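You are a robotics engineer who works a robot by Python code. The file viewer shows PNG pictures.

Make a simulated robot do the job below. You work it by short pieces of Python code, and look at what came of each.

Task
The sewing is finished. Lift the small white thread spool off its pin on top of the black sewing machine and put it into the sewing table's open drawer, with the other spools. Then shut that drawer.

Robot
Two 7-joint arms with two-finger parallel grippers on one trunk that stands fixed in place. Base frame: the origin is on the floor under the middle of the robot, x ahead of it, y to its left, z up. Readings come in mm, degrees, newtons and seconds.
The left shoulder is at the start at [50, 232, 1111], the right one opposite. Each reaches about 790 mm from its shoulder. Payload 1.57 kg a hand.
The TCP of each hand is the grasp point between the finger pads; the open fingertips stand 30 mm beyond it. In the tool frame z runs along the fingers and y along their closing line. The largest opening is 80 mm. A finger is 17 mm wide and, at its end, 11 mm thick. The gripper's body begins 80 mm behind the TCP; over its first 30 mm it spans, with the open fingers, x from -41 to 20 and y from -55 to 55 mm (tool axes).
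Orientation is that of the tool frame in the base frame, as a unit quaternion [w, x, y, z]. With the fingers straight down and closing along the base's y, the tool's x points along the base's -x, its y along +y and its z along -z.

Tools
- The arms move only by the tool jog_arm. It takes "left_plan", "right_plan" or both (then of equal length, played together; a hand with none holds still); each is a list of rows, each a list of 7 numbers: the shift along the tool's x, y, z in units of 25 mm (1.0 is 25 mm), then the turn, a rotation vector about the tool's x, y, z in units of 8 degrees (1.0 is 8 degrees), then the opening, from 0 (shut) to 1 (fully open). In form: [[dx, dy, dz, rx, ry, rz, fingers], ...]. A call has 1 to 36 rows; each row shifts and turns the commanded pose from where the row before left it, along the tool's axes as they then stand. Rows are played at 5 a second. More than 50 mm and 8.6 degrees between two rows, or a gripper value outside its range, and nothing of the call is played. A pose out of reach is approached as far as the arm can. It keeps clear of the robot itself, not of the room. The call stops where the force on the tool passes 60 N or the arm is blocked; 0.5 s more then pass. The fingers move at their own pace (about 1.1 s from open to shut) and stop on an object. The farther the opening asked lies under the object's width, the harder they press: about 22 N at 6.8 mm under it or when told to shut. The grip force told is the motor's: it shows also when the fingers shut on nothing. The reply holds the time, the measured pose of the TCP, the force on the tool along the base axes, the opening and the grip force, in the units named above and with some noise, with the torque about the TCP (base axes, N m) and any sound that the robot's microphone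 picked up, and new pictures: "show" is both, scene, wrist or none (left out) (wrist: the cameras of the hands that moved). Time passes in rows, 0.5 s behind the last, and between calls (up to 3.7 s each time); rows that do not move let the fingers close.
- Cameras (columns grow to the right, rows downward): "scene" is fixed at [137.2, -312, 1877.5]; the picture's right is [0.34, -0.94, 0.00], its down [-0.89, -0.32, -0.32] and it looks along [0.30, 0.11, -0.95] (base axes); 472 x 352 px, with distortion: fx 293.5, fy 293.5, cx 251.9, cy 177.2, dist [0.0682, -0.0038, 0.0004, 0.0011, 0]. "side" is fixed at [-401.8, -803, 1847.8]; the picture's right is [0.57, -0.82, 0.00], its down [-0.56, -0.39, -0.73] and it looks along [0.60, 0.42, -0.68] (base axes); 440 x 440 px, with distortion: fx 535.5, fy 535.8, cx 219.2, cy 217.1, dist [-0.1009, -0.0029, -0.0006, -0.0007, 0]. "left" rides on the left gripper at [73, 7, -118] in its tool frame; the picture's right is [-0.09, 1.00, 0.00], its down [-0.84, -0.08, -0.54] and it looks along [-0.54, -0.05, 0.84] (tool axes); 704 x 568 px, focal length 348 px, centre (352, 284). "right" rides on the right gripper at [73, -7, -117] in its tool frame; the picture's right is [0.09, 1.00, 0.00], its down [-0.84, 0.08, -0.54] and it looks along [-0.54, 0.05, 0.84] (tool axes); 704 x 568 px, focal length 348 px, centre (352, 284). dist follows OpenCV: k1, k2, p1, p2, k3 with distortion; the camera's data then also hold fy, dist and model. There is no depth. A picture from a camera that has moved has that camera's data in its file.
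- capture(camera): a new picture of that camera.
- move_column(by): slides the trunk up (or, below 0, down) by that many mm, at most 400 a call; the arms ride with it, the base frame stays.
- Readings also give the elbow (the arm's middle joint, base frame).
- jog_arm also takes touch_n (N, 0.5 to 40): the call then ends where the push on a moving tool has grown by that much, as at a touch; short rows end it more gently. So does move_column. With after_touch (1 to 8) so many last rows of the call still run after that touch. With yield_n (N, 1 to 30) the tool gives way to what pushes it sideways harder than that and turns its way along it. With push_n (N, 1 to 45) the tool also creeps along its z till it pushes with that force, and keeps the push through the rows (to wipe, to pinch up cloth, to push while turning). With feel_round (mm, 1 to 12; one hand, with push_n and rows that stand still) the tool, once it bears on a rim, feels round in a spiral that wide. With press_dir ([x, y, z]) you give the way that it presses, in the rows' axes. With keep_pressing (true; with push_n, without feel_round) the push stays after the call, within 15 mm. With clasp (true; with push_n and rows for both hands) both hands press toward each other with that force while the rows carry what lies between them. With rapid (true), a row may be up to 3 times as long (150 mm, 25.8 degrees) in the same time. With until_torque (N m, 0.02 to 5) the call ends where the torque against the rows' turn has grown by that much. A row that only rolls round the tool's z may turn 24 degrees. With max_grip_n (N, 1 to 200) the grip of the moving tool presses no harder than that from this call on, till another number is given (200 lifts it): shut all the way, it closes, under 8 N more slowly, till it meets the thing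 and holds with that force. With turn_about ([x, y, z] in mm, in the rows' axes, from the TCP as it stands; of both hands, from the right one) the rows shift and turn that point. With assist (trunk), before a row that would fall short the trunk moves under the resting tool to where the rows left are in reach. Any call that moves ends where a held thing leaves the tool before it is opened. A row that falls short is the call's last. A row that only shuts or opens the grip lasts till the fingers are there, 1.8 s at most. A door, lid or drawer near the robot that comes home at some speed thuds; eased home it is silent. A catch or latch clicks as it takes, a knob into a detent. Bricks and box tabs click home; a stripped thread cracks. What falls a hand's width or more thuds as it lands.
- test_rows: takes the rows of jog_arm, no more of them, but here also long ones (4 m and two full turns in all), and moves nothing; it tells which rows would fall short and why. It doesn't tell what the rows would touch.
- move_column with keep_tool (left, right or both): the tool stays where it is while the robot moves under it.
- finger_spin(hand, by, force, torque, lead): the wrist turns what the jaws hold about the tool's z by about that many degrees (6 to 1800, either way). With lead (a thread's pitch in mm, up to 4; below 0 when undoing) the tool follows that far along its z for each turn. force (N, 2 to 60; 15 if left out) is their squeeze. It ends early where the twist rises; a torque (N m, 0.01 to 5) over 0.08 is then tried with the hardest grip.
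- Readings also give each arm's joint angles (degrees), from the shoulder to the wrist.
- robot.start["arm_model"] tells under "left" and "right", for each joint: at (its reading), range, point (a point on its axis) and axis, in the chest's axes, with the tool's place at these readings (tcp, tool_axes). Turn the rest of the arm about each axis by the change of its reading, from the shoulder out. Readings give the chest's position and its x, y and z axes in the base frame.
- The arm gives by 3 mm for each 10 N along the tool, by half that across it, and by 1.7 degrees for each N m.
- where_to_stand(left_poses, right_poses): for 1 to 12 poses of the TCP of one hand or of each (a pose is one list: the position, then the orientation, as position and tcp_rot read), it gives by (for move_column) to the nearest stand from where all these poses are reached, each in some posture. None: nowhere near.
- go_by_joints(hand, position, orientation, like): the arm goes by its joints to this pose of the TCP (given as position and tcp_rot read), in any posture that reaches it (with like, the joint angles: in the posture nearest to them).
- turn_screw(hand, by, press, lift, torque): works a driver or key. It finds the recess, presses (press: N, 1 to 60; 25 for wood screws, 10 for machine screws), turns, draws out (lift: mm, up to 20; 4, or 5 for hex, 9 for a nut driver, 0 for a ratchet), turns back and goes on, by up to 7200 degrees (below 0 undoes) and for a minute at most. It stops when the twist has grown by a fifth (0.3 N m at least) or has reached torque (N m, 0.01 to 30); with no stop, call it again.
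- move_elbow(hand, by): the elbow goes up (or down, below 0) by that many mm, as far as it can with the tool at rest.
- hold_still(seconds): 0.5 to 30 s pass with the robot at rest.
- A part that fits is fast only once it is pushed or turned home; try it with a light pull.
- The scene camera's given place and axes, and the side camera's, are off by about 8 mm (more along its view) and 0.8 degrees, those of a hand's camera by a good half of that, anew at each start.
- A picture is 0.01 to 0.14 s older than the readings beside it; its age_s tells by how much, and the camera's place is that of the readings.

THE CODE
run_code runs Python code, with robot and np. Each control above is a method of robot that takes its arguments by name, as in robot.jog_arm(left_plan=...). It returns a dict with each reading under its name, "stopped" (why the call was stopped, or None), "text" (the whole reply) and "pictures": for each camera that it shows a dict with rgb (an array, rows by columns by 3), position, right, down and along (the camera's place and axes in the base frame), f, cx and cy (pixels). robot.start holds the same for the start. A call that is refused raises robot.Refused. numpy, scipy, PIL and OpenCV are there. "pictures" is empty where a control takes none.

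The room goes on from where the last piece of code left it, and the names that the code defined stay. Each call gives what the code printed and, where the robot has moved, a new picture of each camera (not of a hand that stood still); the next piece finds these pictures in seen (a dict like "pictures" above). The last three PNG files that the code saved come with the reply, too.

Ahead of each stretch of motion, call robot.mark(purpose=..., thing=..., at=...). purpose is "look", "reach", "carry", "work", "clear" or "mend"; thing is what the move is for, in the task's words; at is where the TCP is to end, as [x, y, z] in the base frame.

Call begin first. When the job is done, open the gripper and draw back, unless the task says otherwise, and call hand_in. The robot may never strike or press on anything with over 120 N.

Request:
begin()

```text
The code runs in /workdir/runs/start0.
time_s: 0.0
left_position: [345.1, -37.2, 1283.3]
left_tcp_rot: [0.002, 0.0, 1.0, -0.001]
left_contact_force: [-0.7, -0.3, 0.4]
left_torque: [0.06, -0.02, 0.02]
left_gripper_width: 80.1
left_finger_force: 0.1
left_joint angles: [149.5, -8.9, -107.5, 43.4, 150.6, -115.2, 57.2]
left_elbow: [202.9, 168.2, 1356.9]
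right_position: [401.2, -425.5, 1227.8]
right_tcp_rot: [-0.001, 0.0, 1.0, -0.001]
right_contact_force: [1.0, 0.3, 0.5]
right_torque: [0.03, -0.03, -0.01]
right_gripper_width: 79.8
right_finger_force: 0.1
right_joint angles: [131.4, -8.5, 87.0, 62.1, 55.4, 115.2, 117.3]
right_elbow: [270.4, -208.7, 1309.0]
trunk travel left (down, up): [-280.0, 163.0]
chest position: [1.7, 0.9, 1112.3]
chest axes: [[1.0, -0.0004, 0.0], [0.0004, 1.0, 0.0], [0.0, 0.0, 1.0]]
at 0 s; pictures: scene, right, left, side
```

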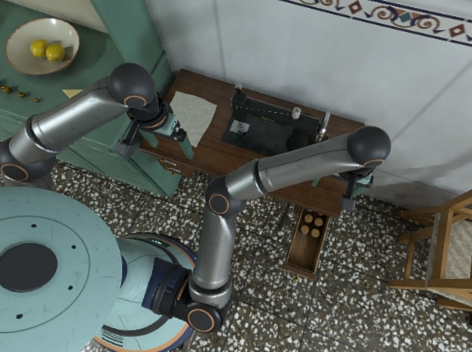

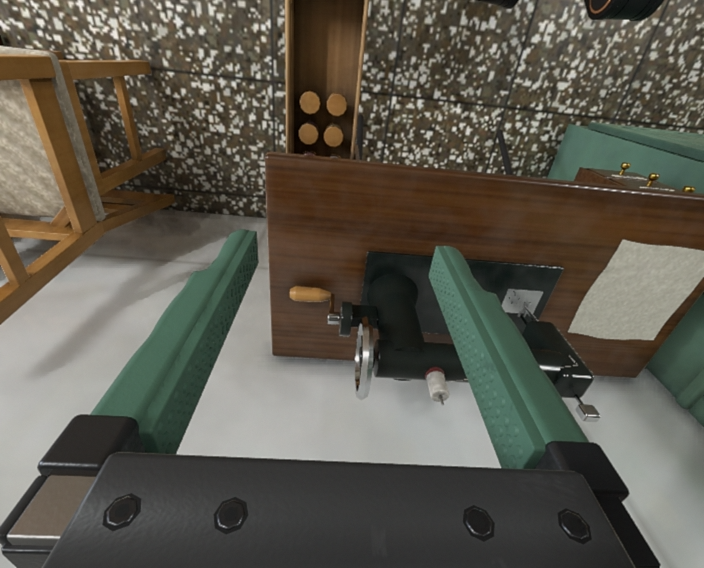

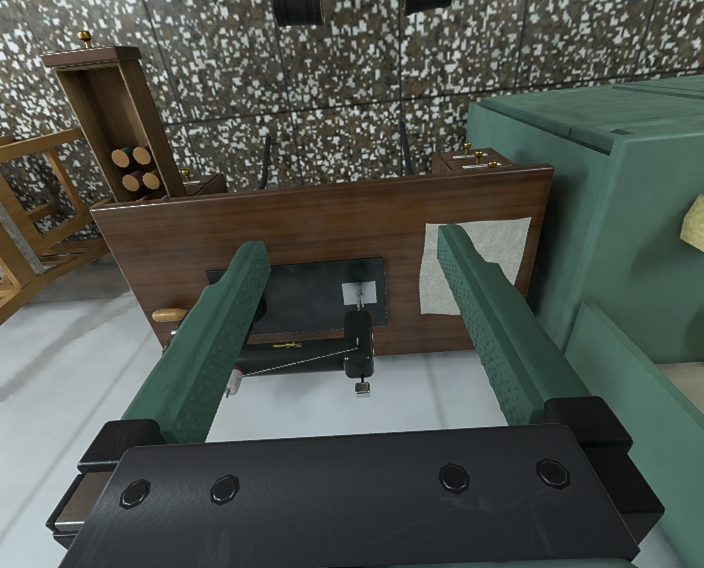

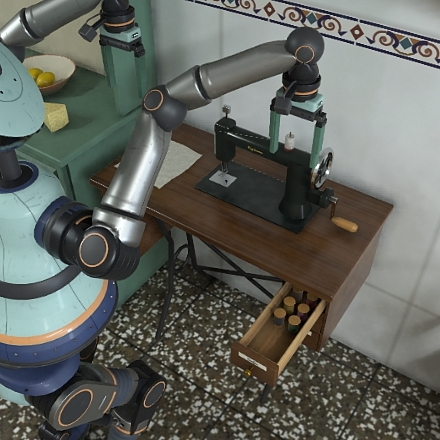

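```python
import cv2, json
from PIL import Image
S=robot.start
for k,v in S.items():
    if k not in('pictures','text'): print(k,v)
for c,p in S['pictures'].items():
    print(c,{k:(v if k!='rgb' else v.shape) for k,v in p.items()})
def crop(p,box,s,name,grid=True):
    x0,y0,x1,y1=box
    im=cv2.resize(np.ascontiguousarray(p['rgb'][y0:y1,x0:x1]),None,fx=s,fy=s,interpolation=cv2.INTER_CUBIC)
    if grid:
        st=10 if s>=5 else 20
        for x in range((x0//st+1)*st,x1,st):
            X=int((x-x0+.5)*s); cv2.line(im,(X,0),(X,8),(255,255,0),1); cv2.putText(im,str(x),(X-12,20),0,.38,(255,255,0),1)
        for y in range((y0//st+1)*st,y1,st):
            Y=int((y-y0+.5)*s); cv2.line(im,(0,Y),(8,Y),(255,255,0),1); cv2.putText(im,str(y),(10,Y+4),0,.38,(255,255,0),1)
    Image.fromarray(im).save(name)
P0=S['pictures']
crop(P0['scene'],(220,70,380,290),5,'a.png')
crop(P0['side'],(190,90,400,400),4,'b.png')
crop(P0['right'],(250,0,500,420),3,'c.png')
```

```text
stopped None
time_s 0.0
left_position [345.1, -37.2, 1283.3]
left_tcp_rot [0.002, 0.0, 1.0, -0.001]
left_contact_force [-0.7, -0.3, 0.4]
left_torque [0.06, -0.02, 0.02]
left_gripper_width 80.1
left_finger_force 0.1
left_joint angles [149.5, -8.9, -107.5, 43.4, 150.6, -115.2, 57.2]
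left_elbow [202.9, 168.2, 1356.9]
right_position [401.2, -425.5, 1227.8]
right_tcp_rot [-0.001, 0.0, 1.0, -0.001]
right_contact_force [1.0, 0.3, 0.5]
right_torque [0.03, -0.03, -0.01]
right_gripper_width 79.8
right_finger_force 0.1
right_joint angles [131.4, -8.5, 87.0, 62.1, 55.4, 115.2, 117.3]
right_elbow [270.4, -208.7, 1309.0]
trunk travel left (down, up) [-280.0, 163.0]
chest position [1.7, 0.9, 1112.3]
chest axes [[1.0, -0.0004, 0.0], [0.0004, 1.0, 0.0], [0.0, 0.0, 1.0]]
arm_model {'left': {'at': [149.48, -8.88, -107.45, 43.37, 150.56, -115.17, 57.17], 'range': [[-66.0, 170.0], [-23.0, 147.0], [-147.0, 147.0], [2.0, 144.0], [-164.0, 164.0], [-115.0, 115.0], [-172.0, 172.0]], 'point': [[50.0, 167.7, 0.0], [50.0, 232.1, 0.0], [94.3, 218.5, 75.2], [201.4, 167.8, 245.1], [250.4, 110.1, 299.8], [345.5, -37.1, 382.5], [345.6, -37.2, 327.5]], 'axis': [[0.0, -1.0, 0.0], [-0.8615, 0.0, 0.5078], [-0.5017, 0.1543, -0.8511], [0.8453, 0.2963, -0.4446], [-0.4908, 0.7594, -0.427], [-0.8399, -0.5427, 0.0002], [-0.0009, 0.0017, 1.0]], 'slides': [False, False, False, False, False, False, False], 'tcp': [345.7, -37.4, 172.5], 'tool_axes': [[-1.0, -0.0006, -0.0009], [-0.0006, 1.0, -0.0017], [0.0009, -0.0017, -1.0]]}, 'right': {'at': [131.36, -8.52, 87.03, 62.13, 55.38, 115.16, 117.29], 'range': [[-66.0, 170.0], [-23.0, 147.0], [-147.0, 147.0], [2.0, 144.0], [-164.0, 164.0], [-115.0, 115.0], [-172.0, 172.0]], 'point': [[50.0, -167.7, 0.0], [50.0, -232.1, 0.0], [115.6, -219.0, 57.7], [270.2, -208.2, 195.2], [320.4, -269.7, 244.3], [400.8, -425.4, 326.9], [400.8, -425.5, 271.9]], 'axis': [[0.0, -1.0, 0.0], [0.6607, 0.0, -0.7506], [0.7423, 0.1482, 0.6534], [0.6656, -0.0513, -0.7445], [0.4149, -0.8038, 0.4263], [0.8886, 0.4586, -0.0001], [0.0004, -0.0012, -1.0]], 'slides': [False, False, False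, False, False, False, False], 'tcp': [400.9, -425.7, 116.9], 'tool_axes': [[-1.0, -0.0001, -0.0004], [-0.0001, 1.0, -0.0012], [0.0004, -0.0012, -1.0]]}}
scene {'position': array([ 137.2, -312. , 1877.5]), 'right': array([ 0.3385, -0.941 ,  0.    ]), 'down': array([-0.8905, -0.3203, -0.323 ]), 'along': array([ 0.304 ,  0.1093, -0.9464]), 'f': 293.5, 'cx': 251.9, 'cy': 177.2, 'fy': 293.5, 'dist': array([ 0.0682, -0.0038,  0.0004,  0.0011,  0.    ]), 'model': 'radial', 'age_s': 0.119, 'rgb': (352, 472, 3)}
right {'position': array([ 326.3, -433.1, 1346.8]), 'right': array([-9.110e-02,  9.959e-01, -1.000e-04]), 'down': array([0.8368, 0.0766, 0.5421]), 'along': array([ 0.5399,  0.0493, -0.8403]), 'f': 348.1, 'cx': 352.0, 'cy': 284.0, 'age_s': 0.111, 'rgb': (568, 704, 3)}
left {'position': array([ 272.2,  -29.5, 1400.9]), 'right': array([ 9.320e-02,  9.957e-01, -8.000e-04]), 'down': array([ 0.8352, -0.0777,  0.5444]), 'along': array([ 0.542 , -0.0514, -0.8388]), 'f': 348.1, 'cx': 352.0, 'cy': 284.0, 'age_s': 0.09, 'rgb': (568, 704, 3)}
side {'position': array([-401.8, -803. , 1847.8]), 'right': array([ 0.5713, -0.8207,  0.    ]), 'down': array([-0.5573, -0.3879, -0.7341]), 'along': array([ 0.6025,  0.4194, -0.679 ]), 'f': 535.5, 'cx': 219.2, 'cy': 217.1, 'fy': 535.8, 'dist': array([-0.1009, -0.0029, -0.0006, -0.0007,  0.    ]), 'model': 'radial', 'age_s': 0.091, 'rgb': (440, 440, 3)}
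at 0 s; pictures: a.png, b.png, c.png
```

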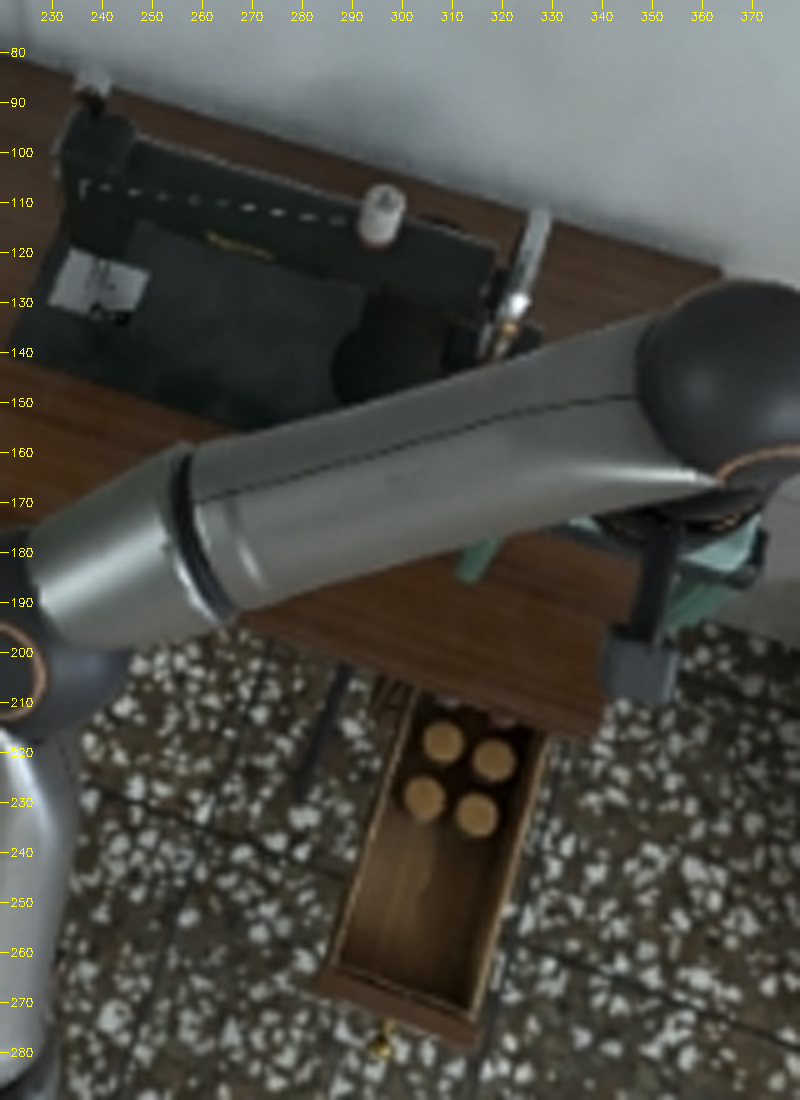

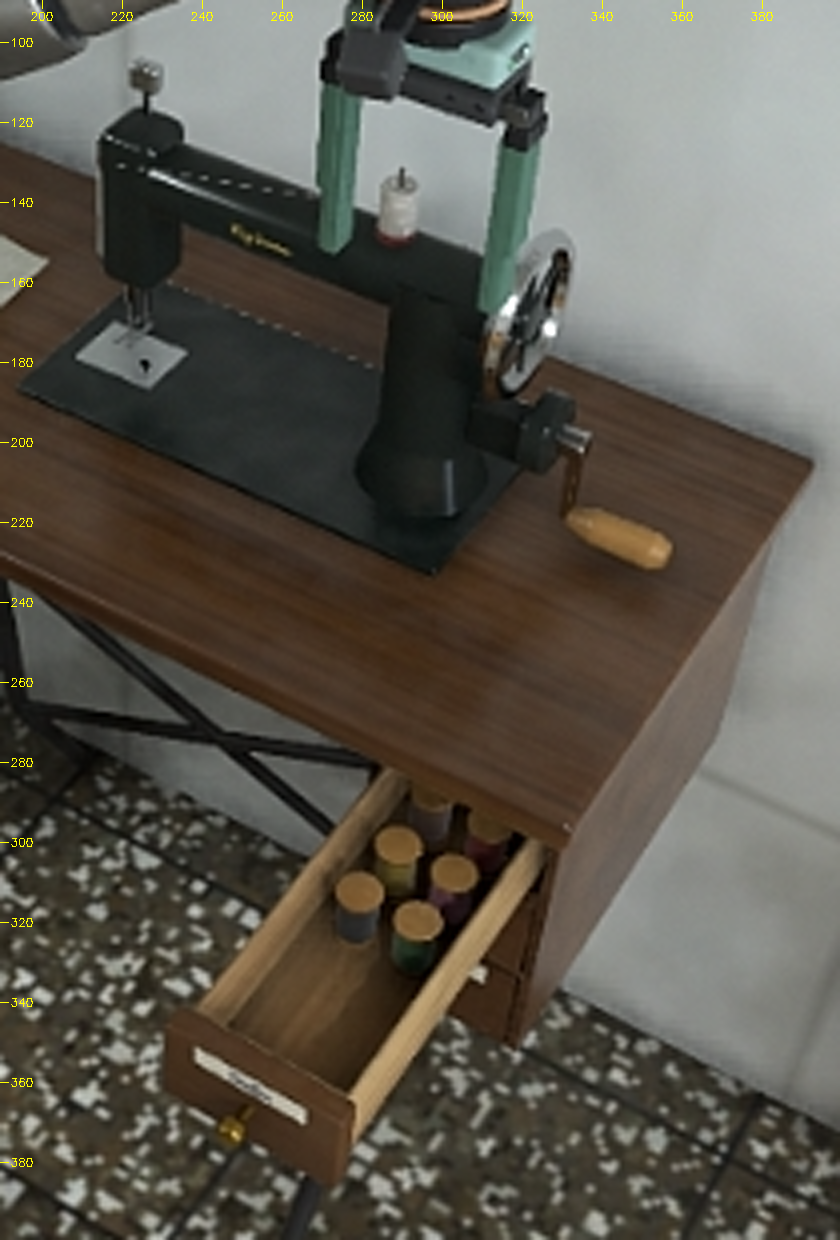

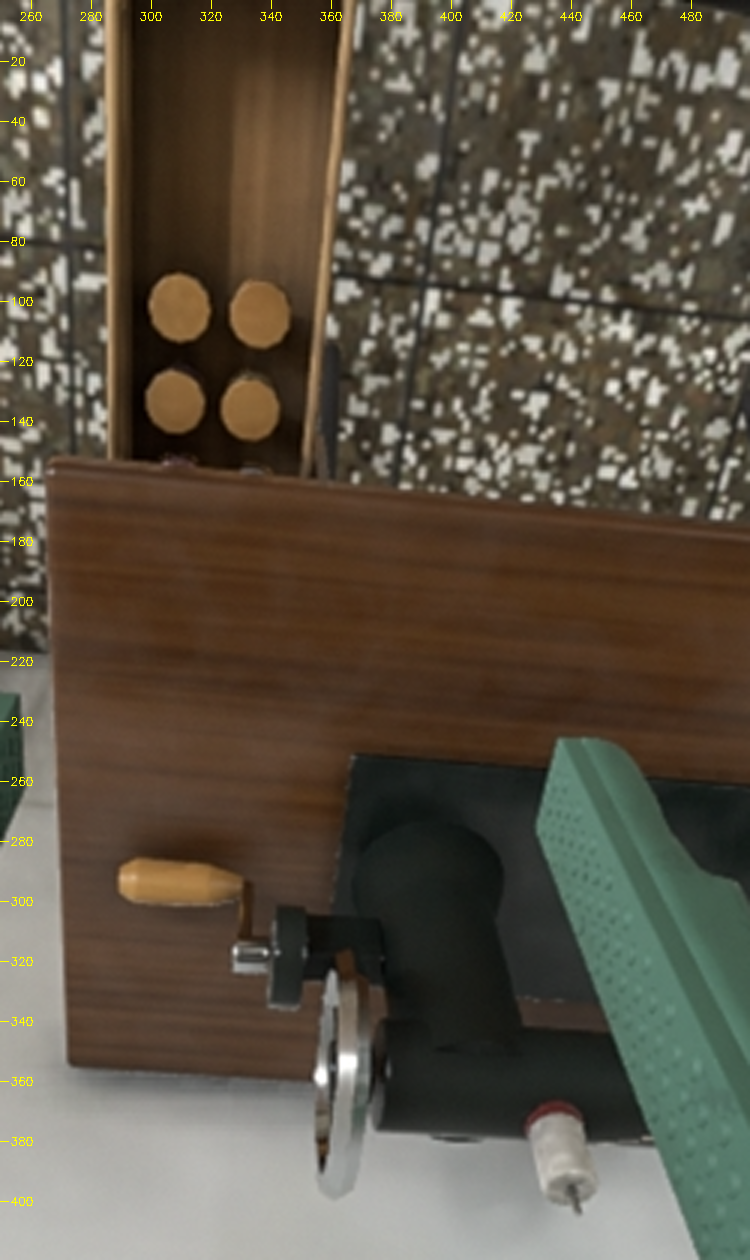

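```python
def tile(items,name):
    ims=[]
    for p,box,s in items:
        crop(p,box,s,'_t.png'); ims.append(np.array(Image.open('_t.png')))
    H=max(i.shape[0] for i in ims)
    ims=[np.pad(i,((0,H-i.shape[0]),(0,6),(0,0))) for i in ims]
    import os; os.remove('_t.png')
    Image.fromarray(np.hstack(ims)).save(name)
tile([(P0['scene'],(280,95,312,135),12),(P0['side'],(273,122,305,162),12),(P0['right'],(420,362,456,410),12),(P0['left'],(216,360,252,405),12)],'a.png')
crop(P0['left'],(30,20,250,230),5,'b.png')
crop(P0['left'],(140,240,400,410),5,'c.png')
```

```text
at 0 s; pictures: a.png, b.png, c.png
```

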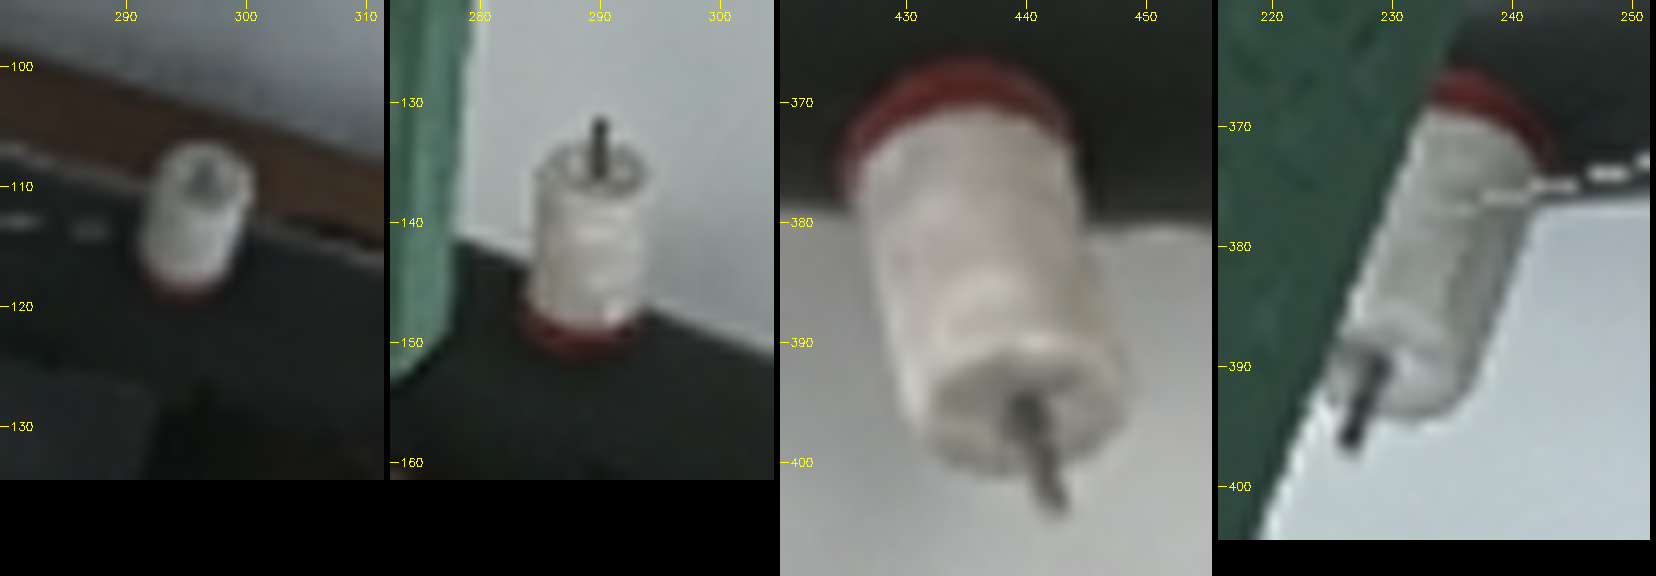

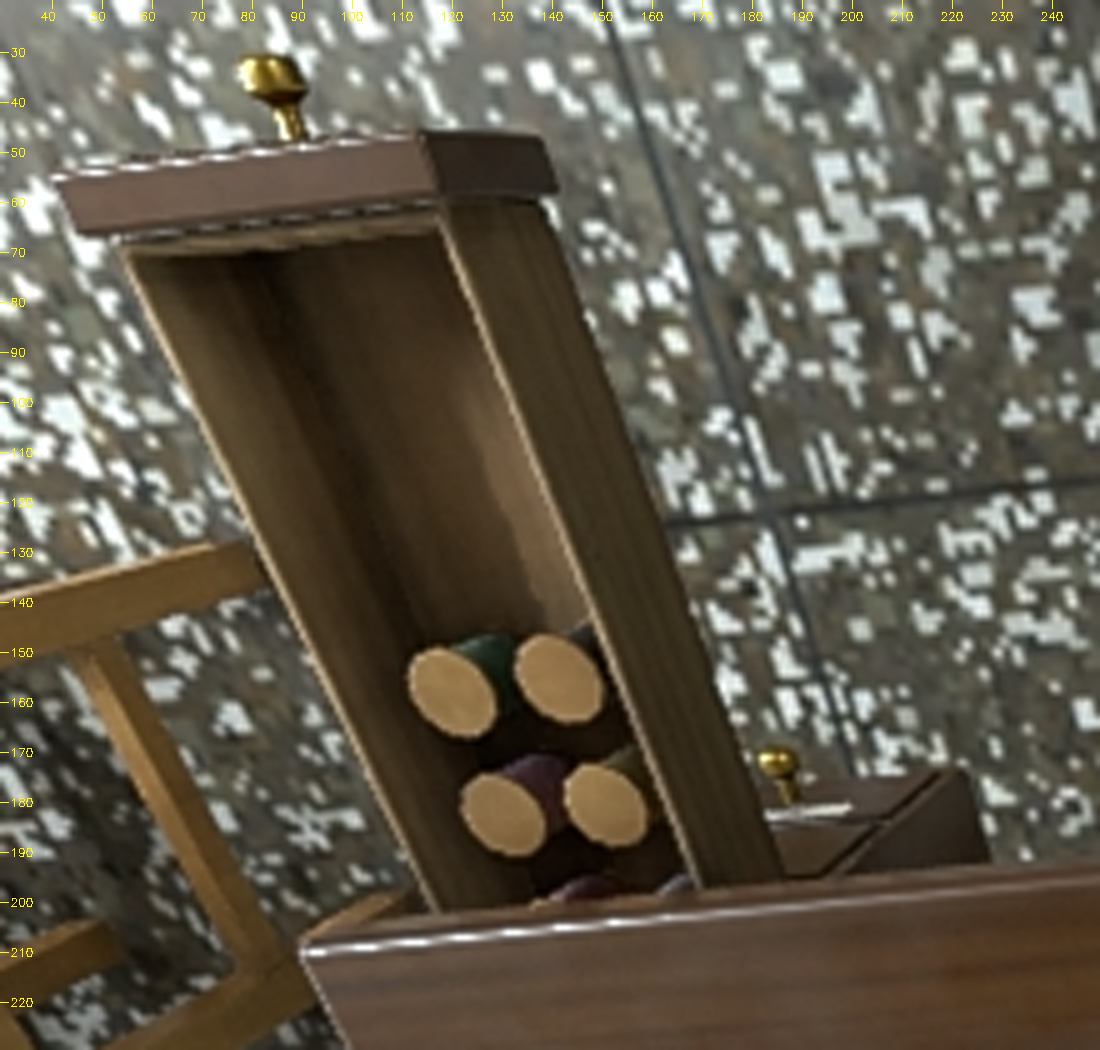

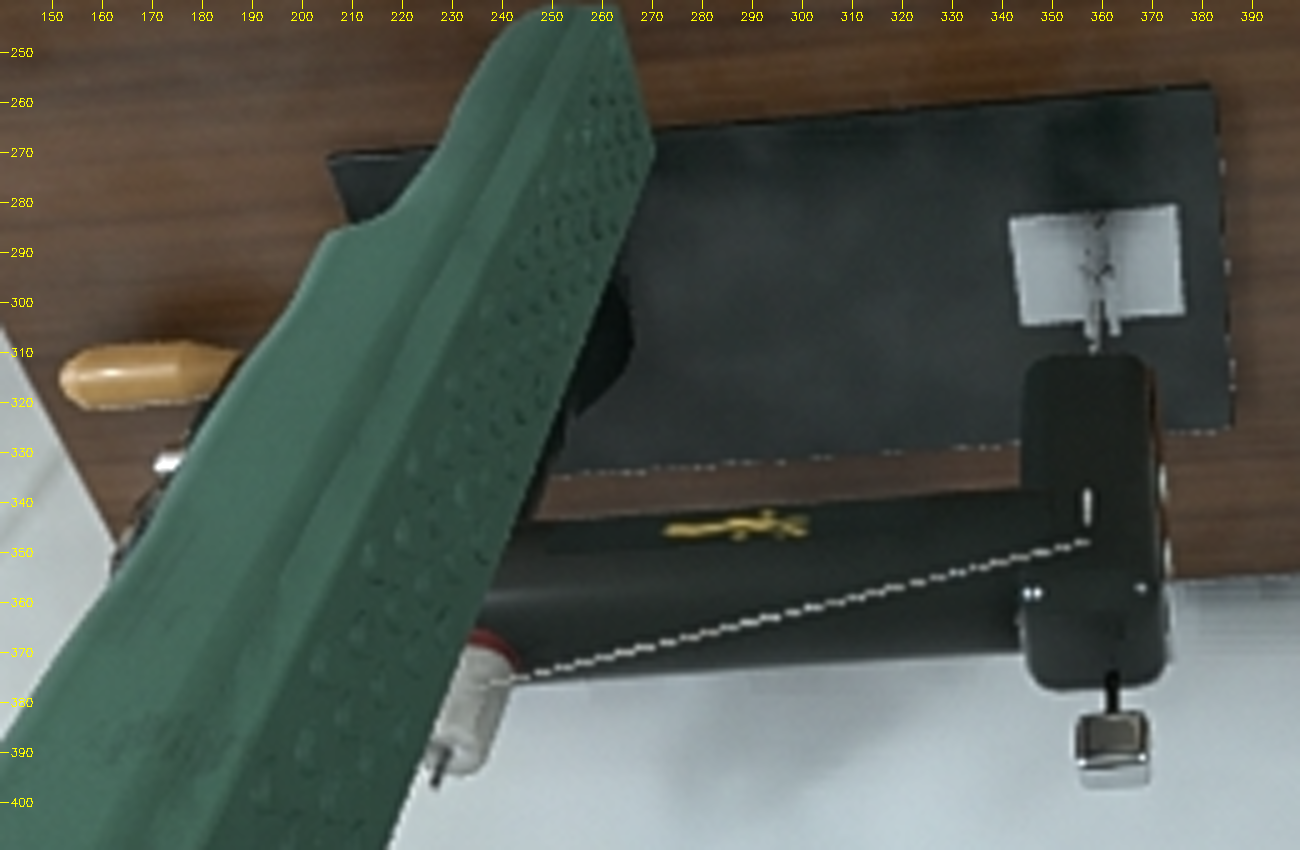

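```python
from scipy.spatial.transform import Rotation as Rot
from scipy.optimize import least_squares
def camR(p):
    R=np.array([p['right'],p['down'],p['along']],float)
    u,_,v=np.linalg.svd(R); return u@v
def proj(p,X,d=None):
    R=camR(p); C=np.array(p['position'],float)
    X=np.atleast_2d(X)
    q=(X-C)@R.T
    if d is not None:
        q=Rot.from_rotvec(np.radians(d[3:])).apply(q-d[:3])
    x=q[:,0]/q[:,2]; y=q[:,1]/q[:,2]
    if 'dist' in p:
        k1,k2,p1,p2,k3=p['dist']; r2=x*x+y*y; g=1+k1*r2+k2*r2**2+k3*r2**3
        x,y=x*g+2*p1*x*y+p2*(r2+2*x*x), y*g+p1*(r2+2*y*y)+2*p2*x*y
    return np.c_[p['f']*x+p['cx'],p.get('fy',p['f'])*y+p['cy']]
def onplane(p,uv,ax,val,d=None):
    o=[i for i in range(3) if i!=ax]
    def mk(a):
        X=np.zeros(3);X[ax]=val;X[o]=a;return X
    R=camR(p); r=R.T@np.array([(uv[0]-p['cx'])/p['f'],(uv[1]-p['cy'])/p['f'],1]); C=np.array(p['position'])
    X0=C+r*(val-C[ax])/r[ax]
    return mk(least_squares(lambda a:proj(p,mk(a),d)[0]-uv,X0[o]).x)
V={'scene':('scene',P0['scene']),'side':('side',P0['side']),'r0':('right',P0['right']),'l0':('left',P0['left'])}
obs={
'pintip':{'side':(290,131.5),'r0':(442.6,404),'l0':(226.3,396.7)},
'spooltop':{'scene':(296.4,109.8),'side':(289.5,135.8),'r0':(440,395.4),'l0':(230.4,390.3)},
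'tabFR':{'scene':(339,217),'side':(331.5,296.5),'r0':(266,156),'l0':(90,210)},
'tabBR':{'scene':(364,123),'side':(392.5,205),'r0':(272,354.5)},
'sgreen':{'scene':(315,232.5),'side':(294,319.3),'r0':(309.3,102),'l0':(120,158)},
'sgrey':{'scene':(304.4,229),'side':(279.3,312),'r0':(336.2,104),'l0':(141.5,155.2)},
'spurple':{'scene':(318.2,221.6),'side':(303,307.5),'r0':(308,133.5),'l0':(130.3,182.5)},
'solive':{'scene':(308.2,218),'side':(289.2,300.3),'r0':(333,135.8),'l0':(150.6,180.3)},
'knob':{'scene':(295.8,278.6),'side':(247.3,371.7),'l0':(84,35)},
'frontTL':{'scene':(282.8,268.3),'side':(231.3,343.5),'l0':(113,46)},
'frontTR':{'scene':(314.5,279.5),'side':(275.5,368),'l0':(40,55)},
'bedFR':{'side':(297.8,232.5),'r0':(367,251),'l0':(205.3,270.3)},
'cranktip':{'side':(356.5,228.5),'r0':(289,293),'l0':(151.5,315)},
'plateFL':{'scene':(229,130),'side':(208.3,178.3),'l0':(375,280.5)},
'plateFR':{'side':(227,186.5),'l0':(341.5,283)},
'plateBR':{'scene':(249.5,124),'side':(236.5,177.5),'l0':(344,304.7)},
'topknob':{'scene':(238,86),'side':(226.2,108.5),'l0':(362.3,389),'r0':(588,412)},
}
def BA(obs,V,verbose=True):
    cams=sorted({V[v][0] for o in obs.values() for v in o}); names=list(obs)
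    X0=[]
    for n in names:
        X0.append(least_squares(lambda X:np.concatenate([proj(V[v][1],X)[0]-uv for v,uv in obs[n].items()]),[500,-300,800.]).x)
    def res(a):
        D={c:a[6*i:6*i+6] for i,c in enumerate(cams)}; X=a[6*len(cams):].reshape(-1,3)
        r=[]
        for c in cams:
            s=np.array([5,5,8,.5,.5,.5]) if c in('scene','side') else np.array([2.7,2.7,4,.28,.28,.28])
            r.append(D[c]/s)
        for n,x in zip(names,X):
            for v,uv in obs[n].items(): r.append((proj(V[v][1],x,D[V[v][0]])[0]-uv)/.6)
        return np.concatenate(r)
    s=least_squares(res,np.r_[np.zeros(6*len(cams)),np.ravel(X0)],loss='soft_l1',f_scale=2)
    a=s.x; D={c:a[6*i:6*i+6] for i,c in enumerate(cams)}; X=dict(zip(names,a[6*len(cams):].reshape(-1,3)))
    sd=np.sqrt(np.diag(np.linalg.inv(s.jac.T@s.jac)))[6*len(cams):].reshape(-1,3)
    if verbose:
        for c in cams: print(c,D[c].round(2))
        for n,e in zip(names,sd): print(n,X[n].round(1),e.round(1),{v:(proj(V[v][1],X[n],D[V[v][0]])[0]-uv).round(1).tolist() for v,uv in obs[n].items()})
    return D,X
D,X=BA(obs,V)
```

```text
left [-1.94  0.28 -1.34  0.07  0.2   0.16]
right [ 0.98 -0.47  3.79 -0.11 -0.42 -0.02]
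scene [-0.73 -2.87 -7.91 -0.42 -0.28  0.02]
side [-2.25  0.67 -0.34  0.12 -0.23 -0.2 ]
pintip [ 700.9 -272.9 1039.1] [4.6 2.9 4.5] {'side': [-0.1, -0.1], 'r0': [-0.0, -0.2], 'l0': [0.0, 0.2]}
spooltop [ 703.3 -272.2 1023.2] [4.6 2.9 4.6] {'scene': [0.0, -1.0], 'side': [0.1, -0.0], 'r0': [0.1, 0.1], 'l0': [-0.2, -0.5]}
tabFR [ 466.  -551.3  774.7] [3.8 3.7 6.3] {'scene': [0.1, -0.0], 'side': [-0.1, -0.3], 'r0': [-0.3, 0.0], 'l0': [0.2, -0.3]}
tabBR [ 893.1 -552.5  774.8] [8.  4.4 8.2] {'scene': [0.5, 0.5], 'side': [0.2, -0.1], 'r0': [0.5, 0.0]}
sgreen [ 390.  -490.9  716. ] [3.5 3.5 6.6] {'scene': [0.1, 0.2], 'side': [0.0, -0.1], 'r0': [0.0, 0.1], 'l0': [0.0, -0.2]}
sgrey [ 388.8 -447.7  716.1] [3.5 3.4 6.6] {'scene': [0.0, 0.2], 'side': [0.1, -0.1], 'r0': [0.0, 0.2], 'l0': [-0.0, -0.2]}
spurple [ 437.1 -491.8  715.9] [3.7 3.6 6.7] {'scene': [0.2, 0.0], 'side': [-0.0, -0.1], 'r0': [-0.0, 0.0], 'l0': [0.1, -0.1]}
solive [ 436.8 -449.8  716.3] [3.7 3.4 6.7] {'scene': [0.1, 0.1], 'side': [-0.1, -0.0], 'r0': [-0.0, 0.0], 'l0': [0.0, 0.0]}
knob [ 199.6 -469.9  702.8] [3.2 3.5 6.5] {'scene': [-0.2, 0.7], 'side': [0.3, -0.2], 'l0': [0.1, 0.0]}
frontTL [ 221.2 -407.4  742. ] [3.1 3.3 6.1] {'scene': [-0.2, -1.1], 'side': [-0.0, 0.3], 'l0': [-0.2, -0.1]}
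frontTR [ 222.2 -529.5  741.5] [3.2 3.7 6.2] {'scene': [0.2, -0.4], 'side': [-0.7, 0.4], 'l0': [-0.2, 0.3]}
bedFR [ 613.2 -373.3  782. ] [4.6 3.3 6.5] {'side': [0.1, 0.6], 'r0': [0.4, -0.1], 'l0': [-0.2, 0.5]}
cranktip [ 698.5 -511.   808.4] [5.3 3.8 6.5] {'side': [-0.1, -0.2], 'r0': [-0.2, -0.7], 'l0': [0.2, 0.6]}
plateFL [666.5 -23.3 785.4] [5.9 4.  8.1] {'scene': [-0.4, -0.2], 'side': [-0.0, 0.2], 'l0': [-0.2, 0.1]}
plateFR [667.  -93.8 784.9] [5.7 3.7 7.7] {'side': [-0.1, 0.1], 'l0': [-0.0, 0.1]}
plateBR [722.6 -94.5 785.4] [6.3 3.7 7.9] {'scene': [-0.4, -0.3], 'side': [0.3, -0.2], 'l0': [-0.1, -0.3]}
topknob [ 713.4  -57.7 1028.8] [5.2 3.3 5. ] {'scene': [-0.1, 1.1], 'side': [0.1, 0.0], 'l0': [0.2, 0.1], 'r0': [-0.1, 0.3]}
at 0 s; pictures: none, as the robot has not moved
```

```python
def overlay(p,d,box,s,polys):
    x0,y0,x1,y1=box
    im=cv2.resize(np.ascontiguousarray(p['rgb'][y0:y1,x0:x1]),None,fx=s,fy=s,interpolation=cv2.INTER_CUBIC)
    for Xs,col in polys:
        uv=(proj(p,np.array(Xs,float),d)-[x0,y0]+.5)*s
        cv2.polylines(im,[np.round(uv).astype(np.int32)],False,col,1,cv2.LINE_AA)
    return im
def circ(c,r): 
    t=np.linspace(0,2*np.pi,40); return np.c_[c[0]+r*np.cos(t),c[1]+r*np.sin(t),c[2]+0*t]
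def hs(ims,name):
    H=max(i.shape[0] for i in ims)
    Image.fromarray(np.hstack([np.pad(i,((0,H-i.shape[0]),(0,6),(0,0))) for i in ims])).save(name)
pl=[(circ((703,-272.2,1023),12.5),(0,255,0)),(circ((703,-272.2,983),12.5),(0,255,255))]
hs([overlay(P0[c],D[c],b,12,pl) for c,b in [('scene',(280,95,312,135)),('side',(273,122,305,162)),('right',(420,362,456,410)),('left',(216,360,252,405))]],'a.png')
def rect(x0,x1,y0,y1,z): return [(x0,y0,z),(x1,y0,z),(x1,y1,z),(x0,y1,z),(x0,y0,z)]
pl=[(rect(240,470,-523,-415,733),(0,255,0)),(rect(243,470,-519,-419,670),(0,255,255)),(circ((390,-490.9,716),16),(255,0,0)),(circ((390,-490.9,670),16),(255,0,0)),(circ((388.8,-447.7,670),16),(255,0,0)),([(221.5,-407.4,742),(221.5,-529.5,742),(221.5,-529.5,663),(221.5,-407.4,663),(221.5,-407.4,742)],(255,0,255))]
hs([overlay(P0[c],D[c],b,s,pl) for c,b,s in [('side',(220,270,340,395),7),('left',(30,20,200,220),4)]],'b.png')
```

```text
at 0 s; pictures: a.png, b.png
```

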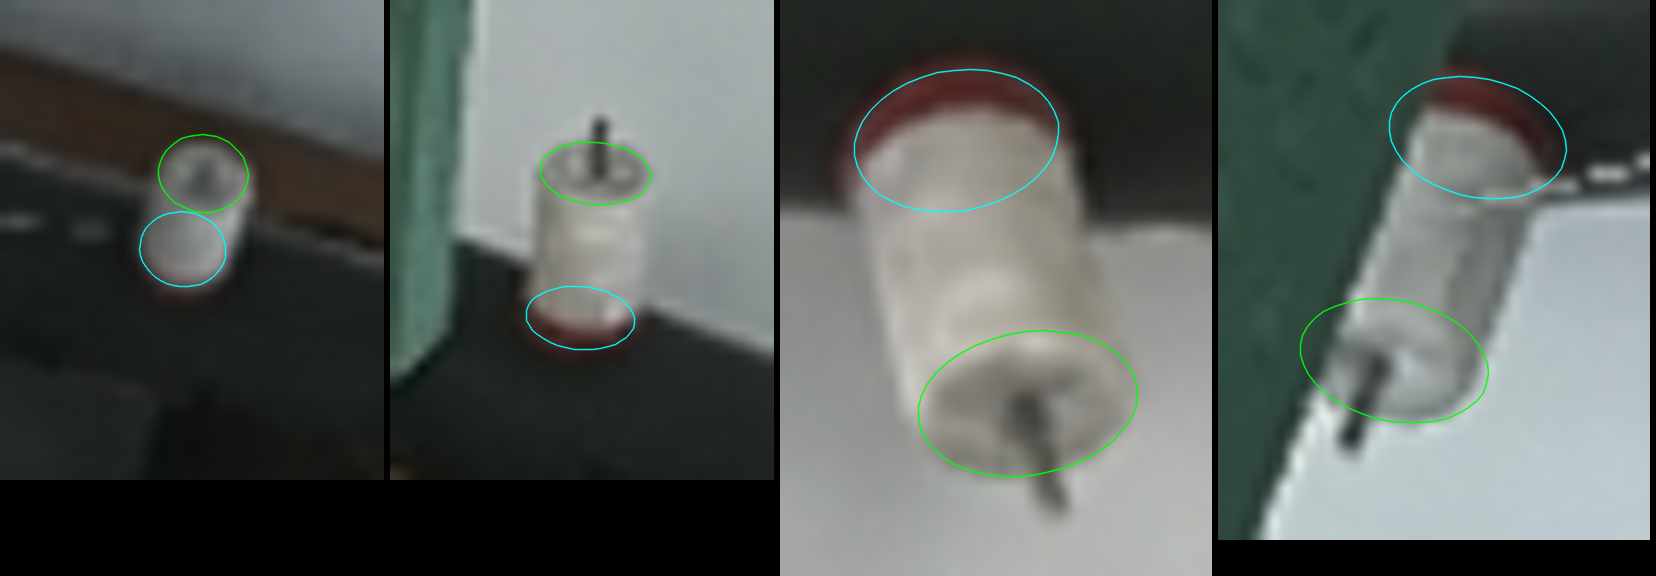

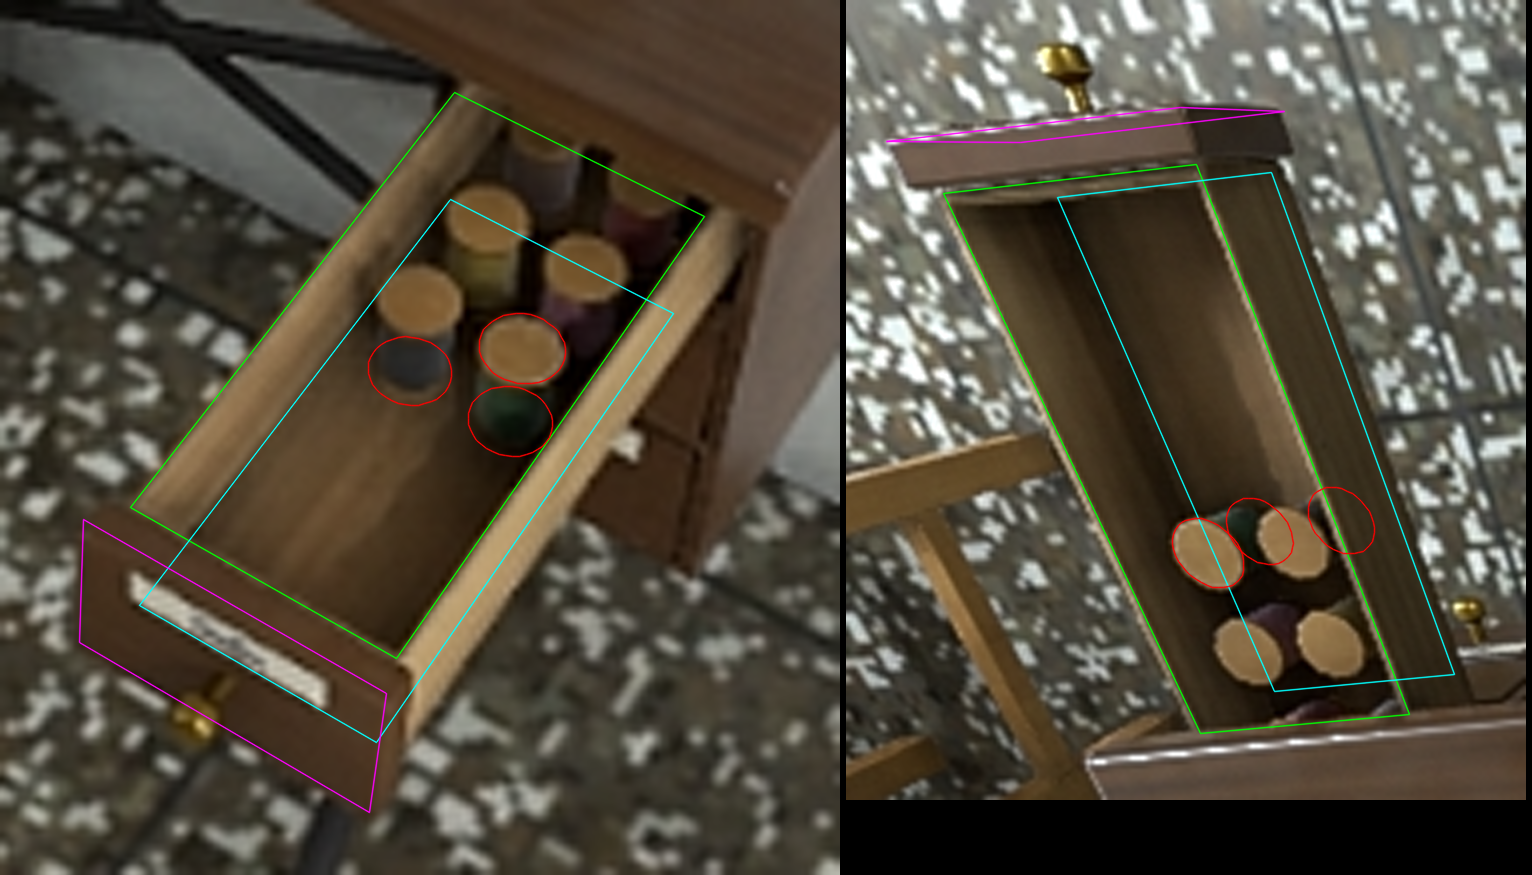

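```python
def q2R(q): return Rot.from_quat([q[1],q[2],q[3],q[0]])
def R2q(R): x,y,z,w=R.as_quat(); return [w,x,y,z]
R0=q2R([0,0,1,0])
def ori(tilt,yaw=0): return Rot.from_euler('z',yaw,degrees=True)*Rot.from_euler('y',-tilt,degrees=True)*R0
def rows_from(p,R,poses):
    out=[];p=np.array(p,float)
    for P,Q,g in poses:
        out.append([*(R.inv().apply(np.array(P)-p)/25),*(np.degrees((R.inv()*Q).as_rotvec())/8),float(g)])
        p=np.array(P,float);R=Q
    return [[float(a) for a in r] for r in out]
last=S
def cur(): return np.array(last['right_position'],float),q2R(last['right_tcp_rot'])
print(ori(28).as_matrix().round(2))
for t in (24,28,32):
    Q=ori(t); z=Q.apply([0,0,1]); G=np.array([703,-272,1011])-15*z
    Pl=np.array([345,-469,693])-15*z
    poses=[(G-65*z,Q,.7),(G,Q,.7),(G+[0,0,70],Q,.3),(np.array([450,-420,1000]),Q,.3),(Pl+[0,0,120],Q,.3),(Pl,Q,.3),(Pl+[0,0,90],Q,.6),(np.array([165,-469,790]),Q,.6),(np.array([165,-469,730]),Q,.6),(np.array([455,-469,730]),Q,.6)]
    print(t,robot.test_rows(right_plan=rows_from(*cur(),poses))['text'])
    print(robot.where_to_stand(right_poses=[[*map(float,P),*map(float,R2q(Q))] for P,Q,g in poses])['text'])
```

```text
[[-0.88  0.    0.47]
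 [ 0.    1.    0.  ]
 [-0.47  0.   -0.88]]
24 right hand would fall short: row 3 (row 3: joint 7 at its end (1 is at the shoulder); short by 27.0 mm and 0.0 degrees; another posture of the arm reaches the last pose; with assist the robot looks for a place from which the rows are in reach)
by: None
28 every row is in reach
by: None
32 every row is in reach
by: 100.0
at 0 s; pictures: scene, side
```

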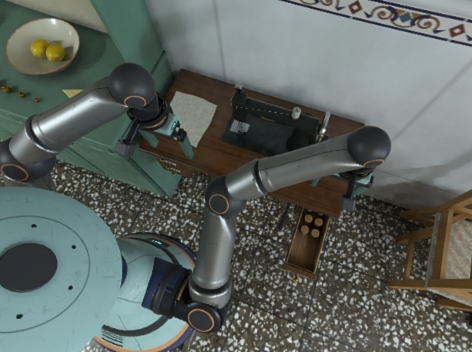

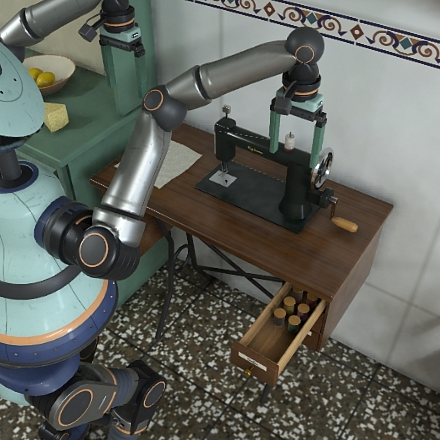

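```python
def cambox(pc,w,h,f,b):
    C=pc['position'];r,d,a=pc['right'],pc['down'],pc['along']
    L=[]
    for t in (f,-b): L.append(([C+sx*w*r+sy*h*d+t*a for sx,sy in[(1,1),(1,-1),(-1,-1),(-1,1),(1,1)]],(0,255,0) if t==f else (255,255,0)))
    return L
pl=cambox(P0['right'],15,15,0,23)+cambox(P0['left'],15,15,0,23)
hs([overlay(P0[c],D[c],b,s,pl) for c,b,s in [('side',(255,60,335,175),7),('side',(70,0,160,90),7),('scene',(100,95,200,170),6)]],'a.png')
for t in (29,30,31):
    Q=ori(t); z=Q.apply([0,0,1]); G=np.array([707,-272,1013])-18*z
    Pl=np.array([345,-469,695])-18*z
    poses=[(G-65*z,Q,.7),(G,Q,.7),(G+[0,0,70],Q,.3),(np.array([450,-420,1000]),Q,.3),(Pl+[0,0,120],Q,.3),(Pl,Q,.3),(Pl+[0,0,90],Q,.6),(np.array([165,-469,790]),Q,.6),(np.array([165,-469,730]),Q,.6),(np.array([455,-469,730]),Q,.6)]
    print(t,robot.test_rows(right_plan=rows_from(*cur(),poses))['text'])
```

```text
29 every row is in reach
30 every row is in reach
31 every row is in reach
at 0 s; pictures: scene, side, a.png
```

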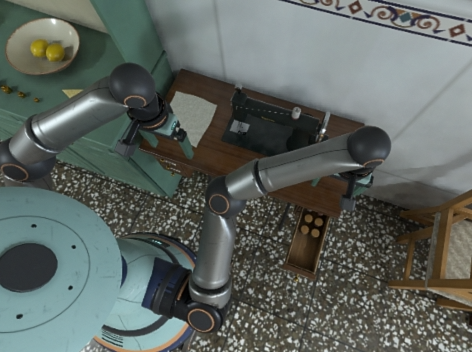

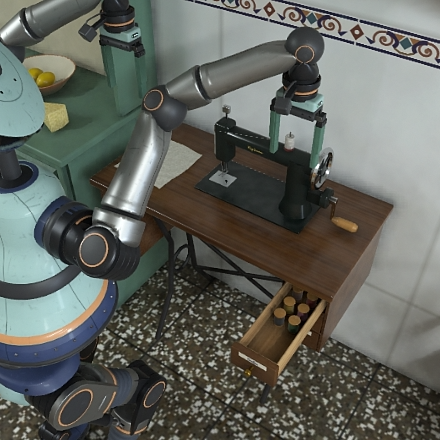

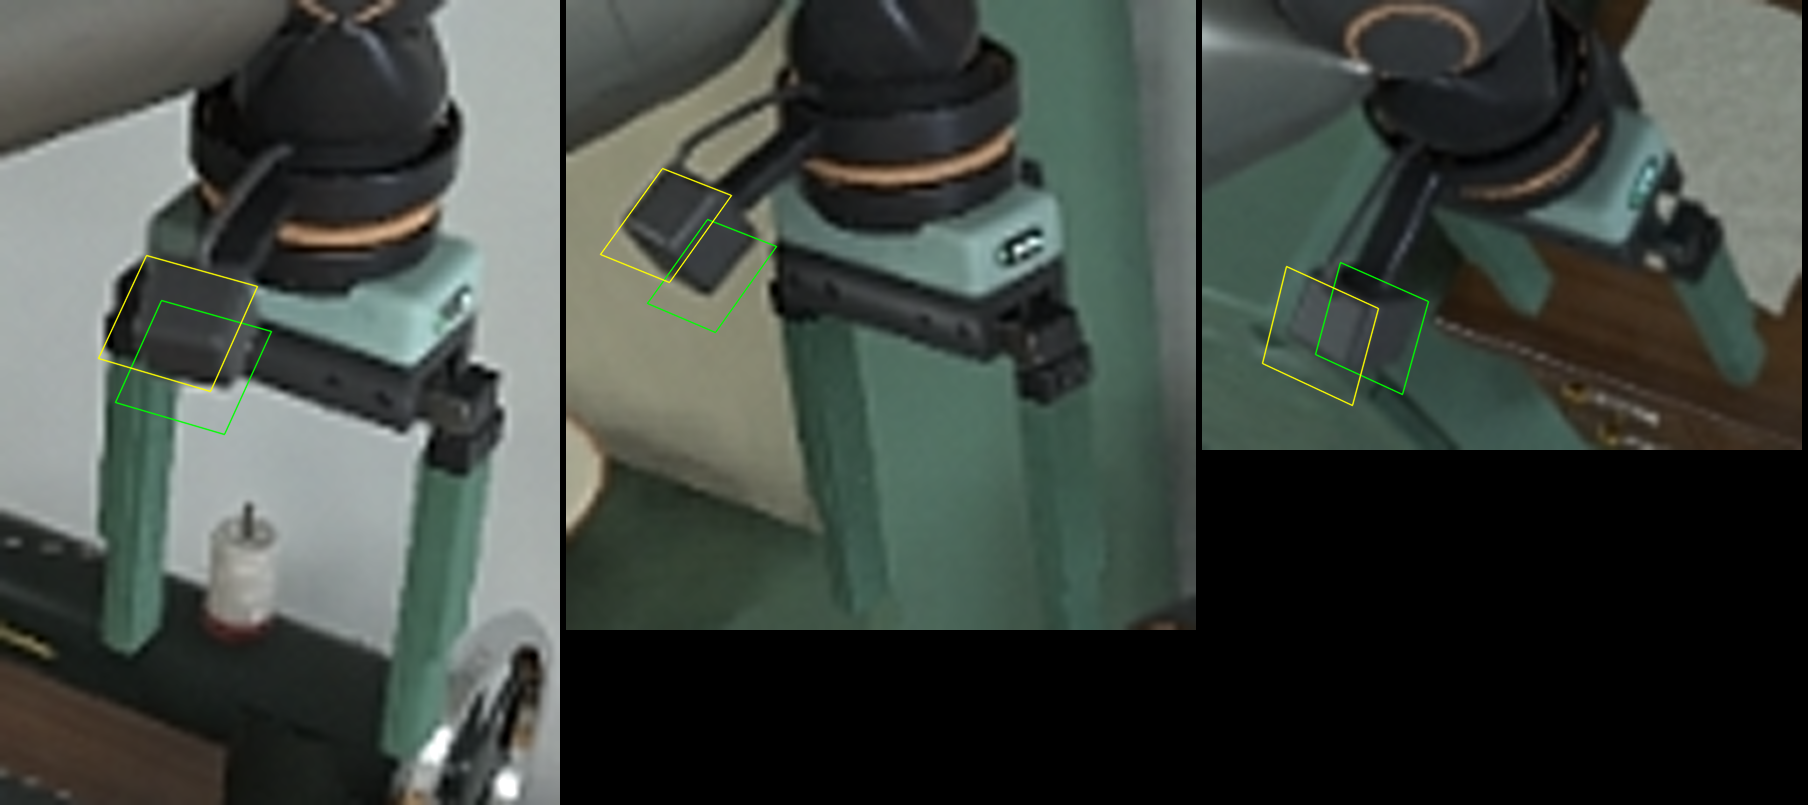

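```python
from scipy.spatial.transform import Slerp
from scipy.special import comb
def ease(n):
    t=np.arange(1,n+1)/n; return .5-.5*np.cos(np.pi*t)
def bez(C,s):
    C=np.array(C,float);m=len(C)-1
    u=np.linspace(0,1,600)[:,None]
    B=sum(comb(m,i)*u**i*(1-u)**(m-i)*C[i] for i in range(m+1))
    L=np.r_[0,np.cumsum(np.linalg.norm(np.diff(B,axis=0),axis=1))]
    return np.c_[tuple(np.interp(s*L[-1],L,B[:,k]) for k in range(3))]
def path(C,Ra,Rb,ga,gb,n):
    s=ease(n);sl=Slerp([0,1],Rot.concatenate([Ra,Rb]))
    return [(P,sl(min(1,a)),ga+(gb-ga)*a) for P,a in zip(bez(C,s),s)]
def play(poses,**kw):
    global last
    last=robot.jog_arm(right_plan=rows_from(*cur(),poses),**kw); print(last['text']); return last
Q=ori(30); z=Q.apply([0,0,1]); G=np.array([703,-272,1012])-16*z
pre=G-65*z
p,R=cur()
poses=path([p,pre-70*z,pre],R,Q,.65,.65,13)
t=robot.test_rows(right_plan=rows_from(p,R,poses))['text'];print(t)
if 'every row' in t:
    robot.mark(purpose='reach',thing='small white thread spool',at=[float(a) for a in G])
    play(poses)
```

```text
every row is in reach
time_s: 3.1
left_position: [345.1, -37.1, 1283.3]
left_tcp_rot: [0.002, 0.0, 1.0, -0.001]
left_contact_force: [0.3, 0.0, -0.2]
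left_torque: [-0.01, 0.02, 0.02]
left_gripper_width: 80.1
left_finger_force: 0.1
left_joint angles: [149.5, -9.1, -107.4, 42.9, 150.5, -115.4, 57.0]
left_elbow: [203.8, 168.7, 1356.7]
right_position: [662.5, -270.8, 1083.6]
right_tcp_rot: [0.261, -0.003, 0.965, 0.0]
right_contact_force: [0.3, -0.4, 0.4]
right_torque: [-0.02, 0.02, -0.01]
right_gripper_width: 52.1
right_finger_force: 0.0
right_joint angles: [116.9, -21.1, 112.1, 55.4, 79.1, 69.3, 146.9]
right_elbow: [304.8, -141.5, 1230.7]
right joints allow a turn about the tool's z of: [20.0, -320.0]
trunk travel left (down, up): [-280.0, 163.0]
chest position: [-1.3, 0.7, 1109.4]
chest axes: [[1.0, 0.0, 0.0], [0.0, 1.0, 0.0], [0.0, 0.0, 1.0]]
at 3 s; pictures: scene, right, side
```

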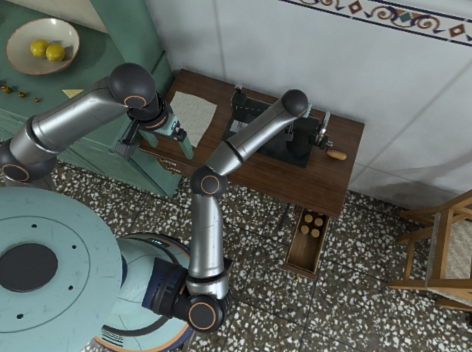

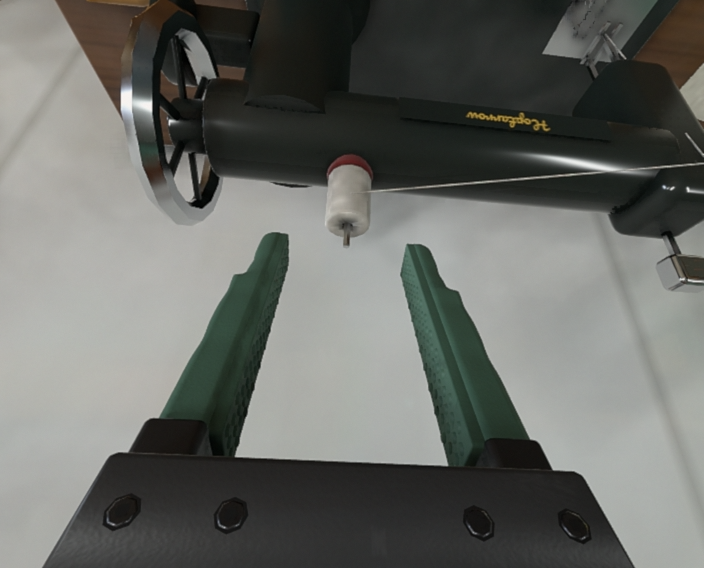

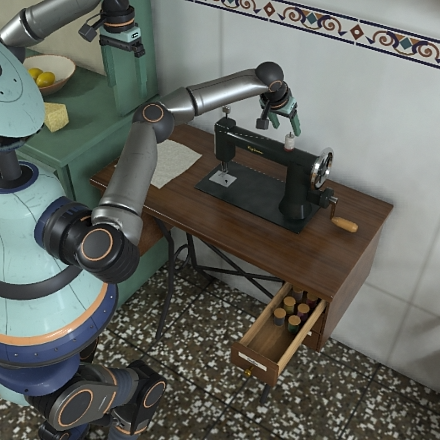

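```python
P1=dict(seen); L1=last
tile([(P1['right'],(315,145,385,255),8),(P1['right'],(250,220,310,290),8),(P1['right'],(390,230,450,300),8)],'a.png')
p,R=cur()
def tips(p,R,w):
    return [([p+R.apply([x,s*(w/2+y),30]) for x,y in[(8.5,0),(-8.5,0),(-8.5,11),(8.5,11),(8.5,0)]],(255,255,0)) for s in(1,-1)]
pl=[(circ((703,-272.2,1023),12),(0,255,0)),(circ((703,-272.2,988),12),(0,255,255))]+tips(p,R,52.1)
hs([overlay(P1['right'],D['right'],(250,140,450,300),5,pl),overlay(P1['side'],D['side'],(255,95,315,160),12,pl)],'b.png')
crop(P1['right'],(520,0,704,300),4,'c.png')
```

```text
at 3 s; pictures: a.png, b.png, c.png
```

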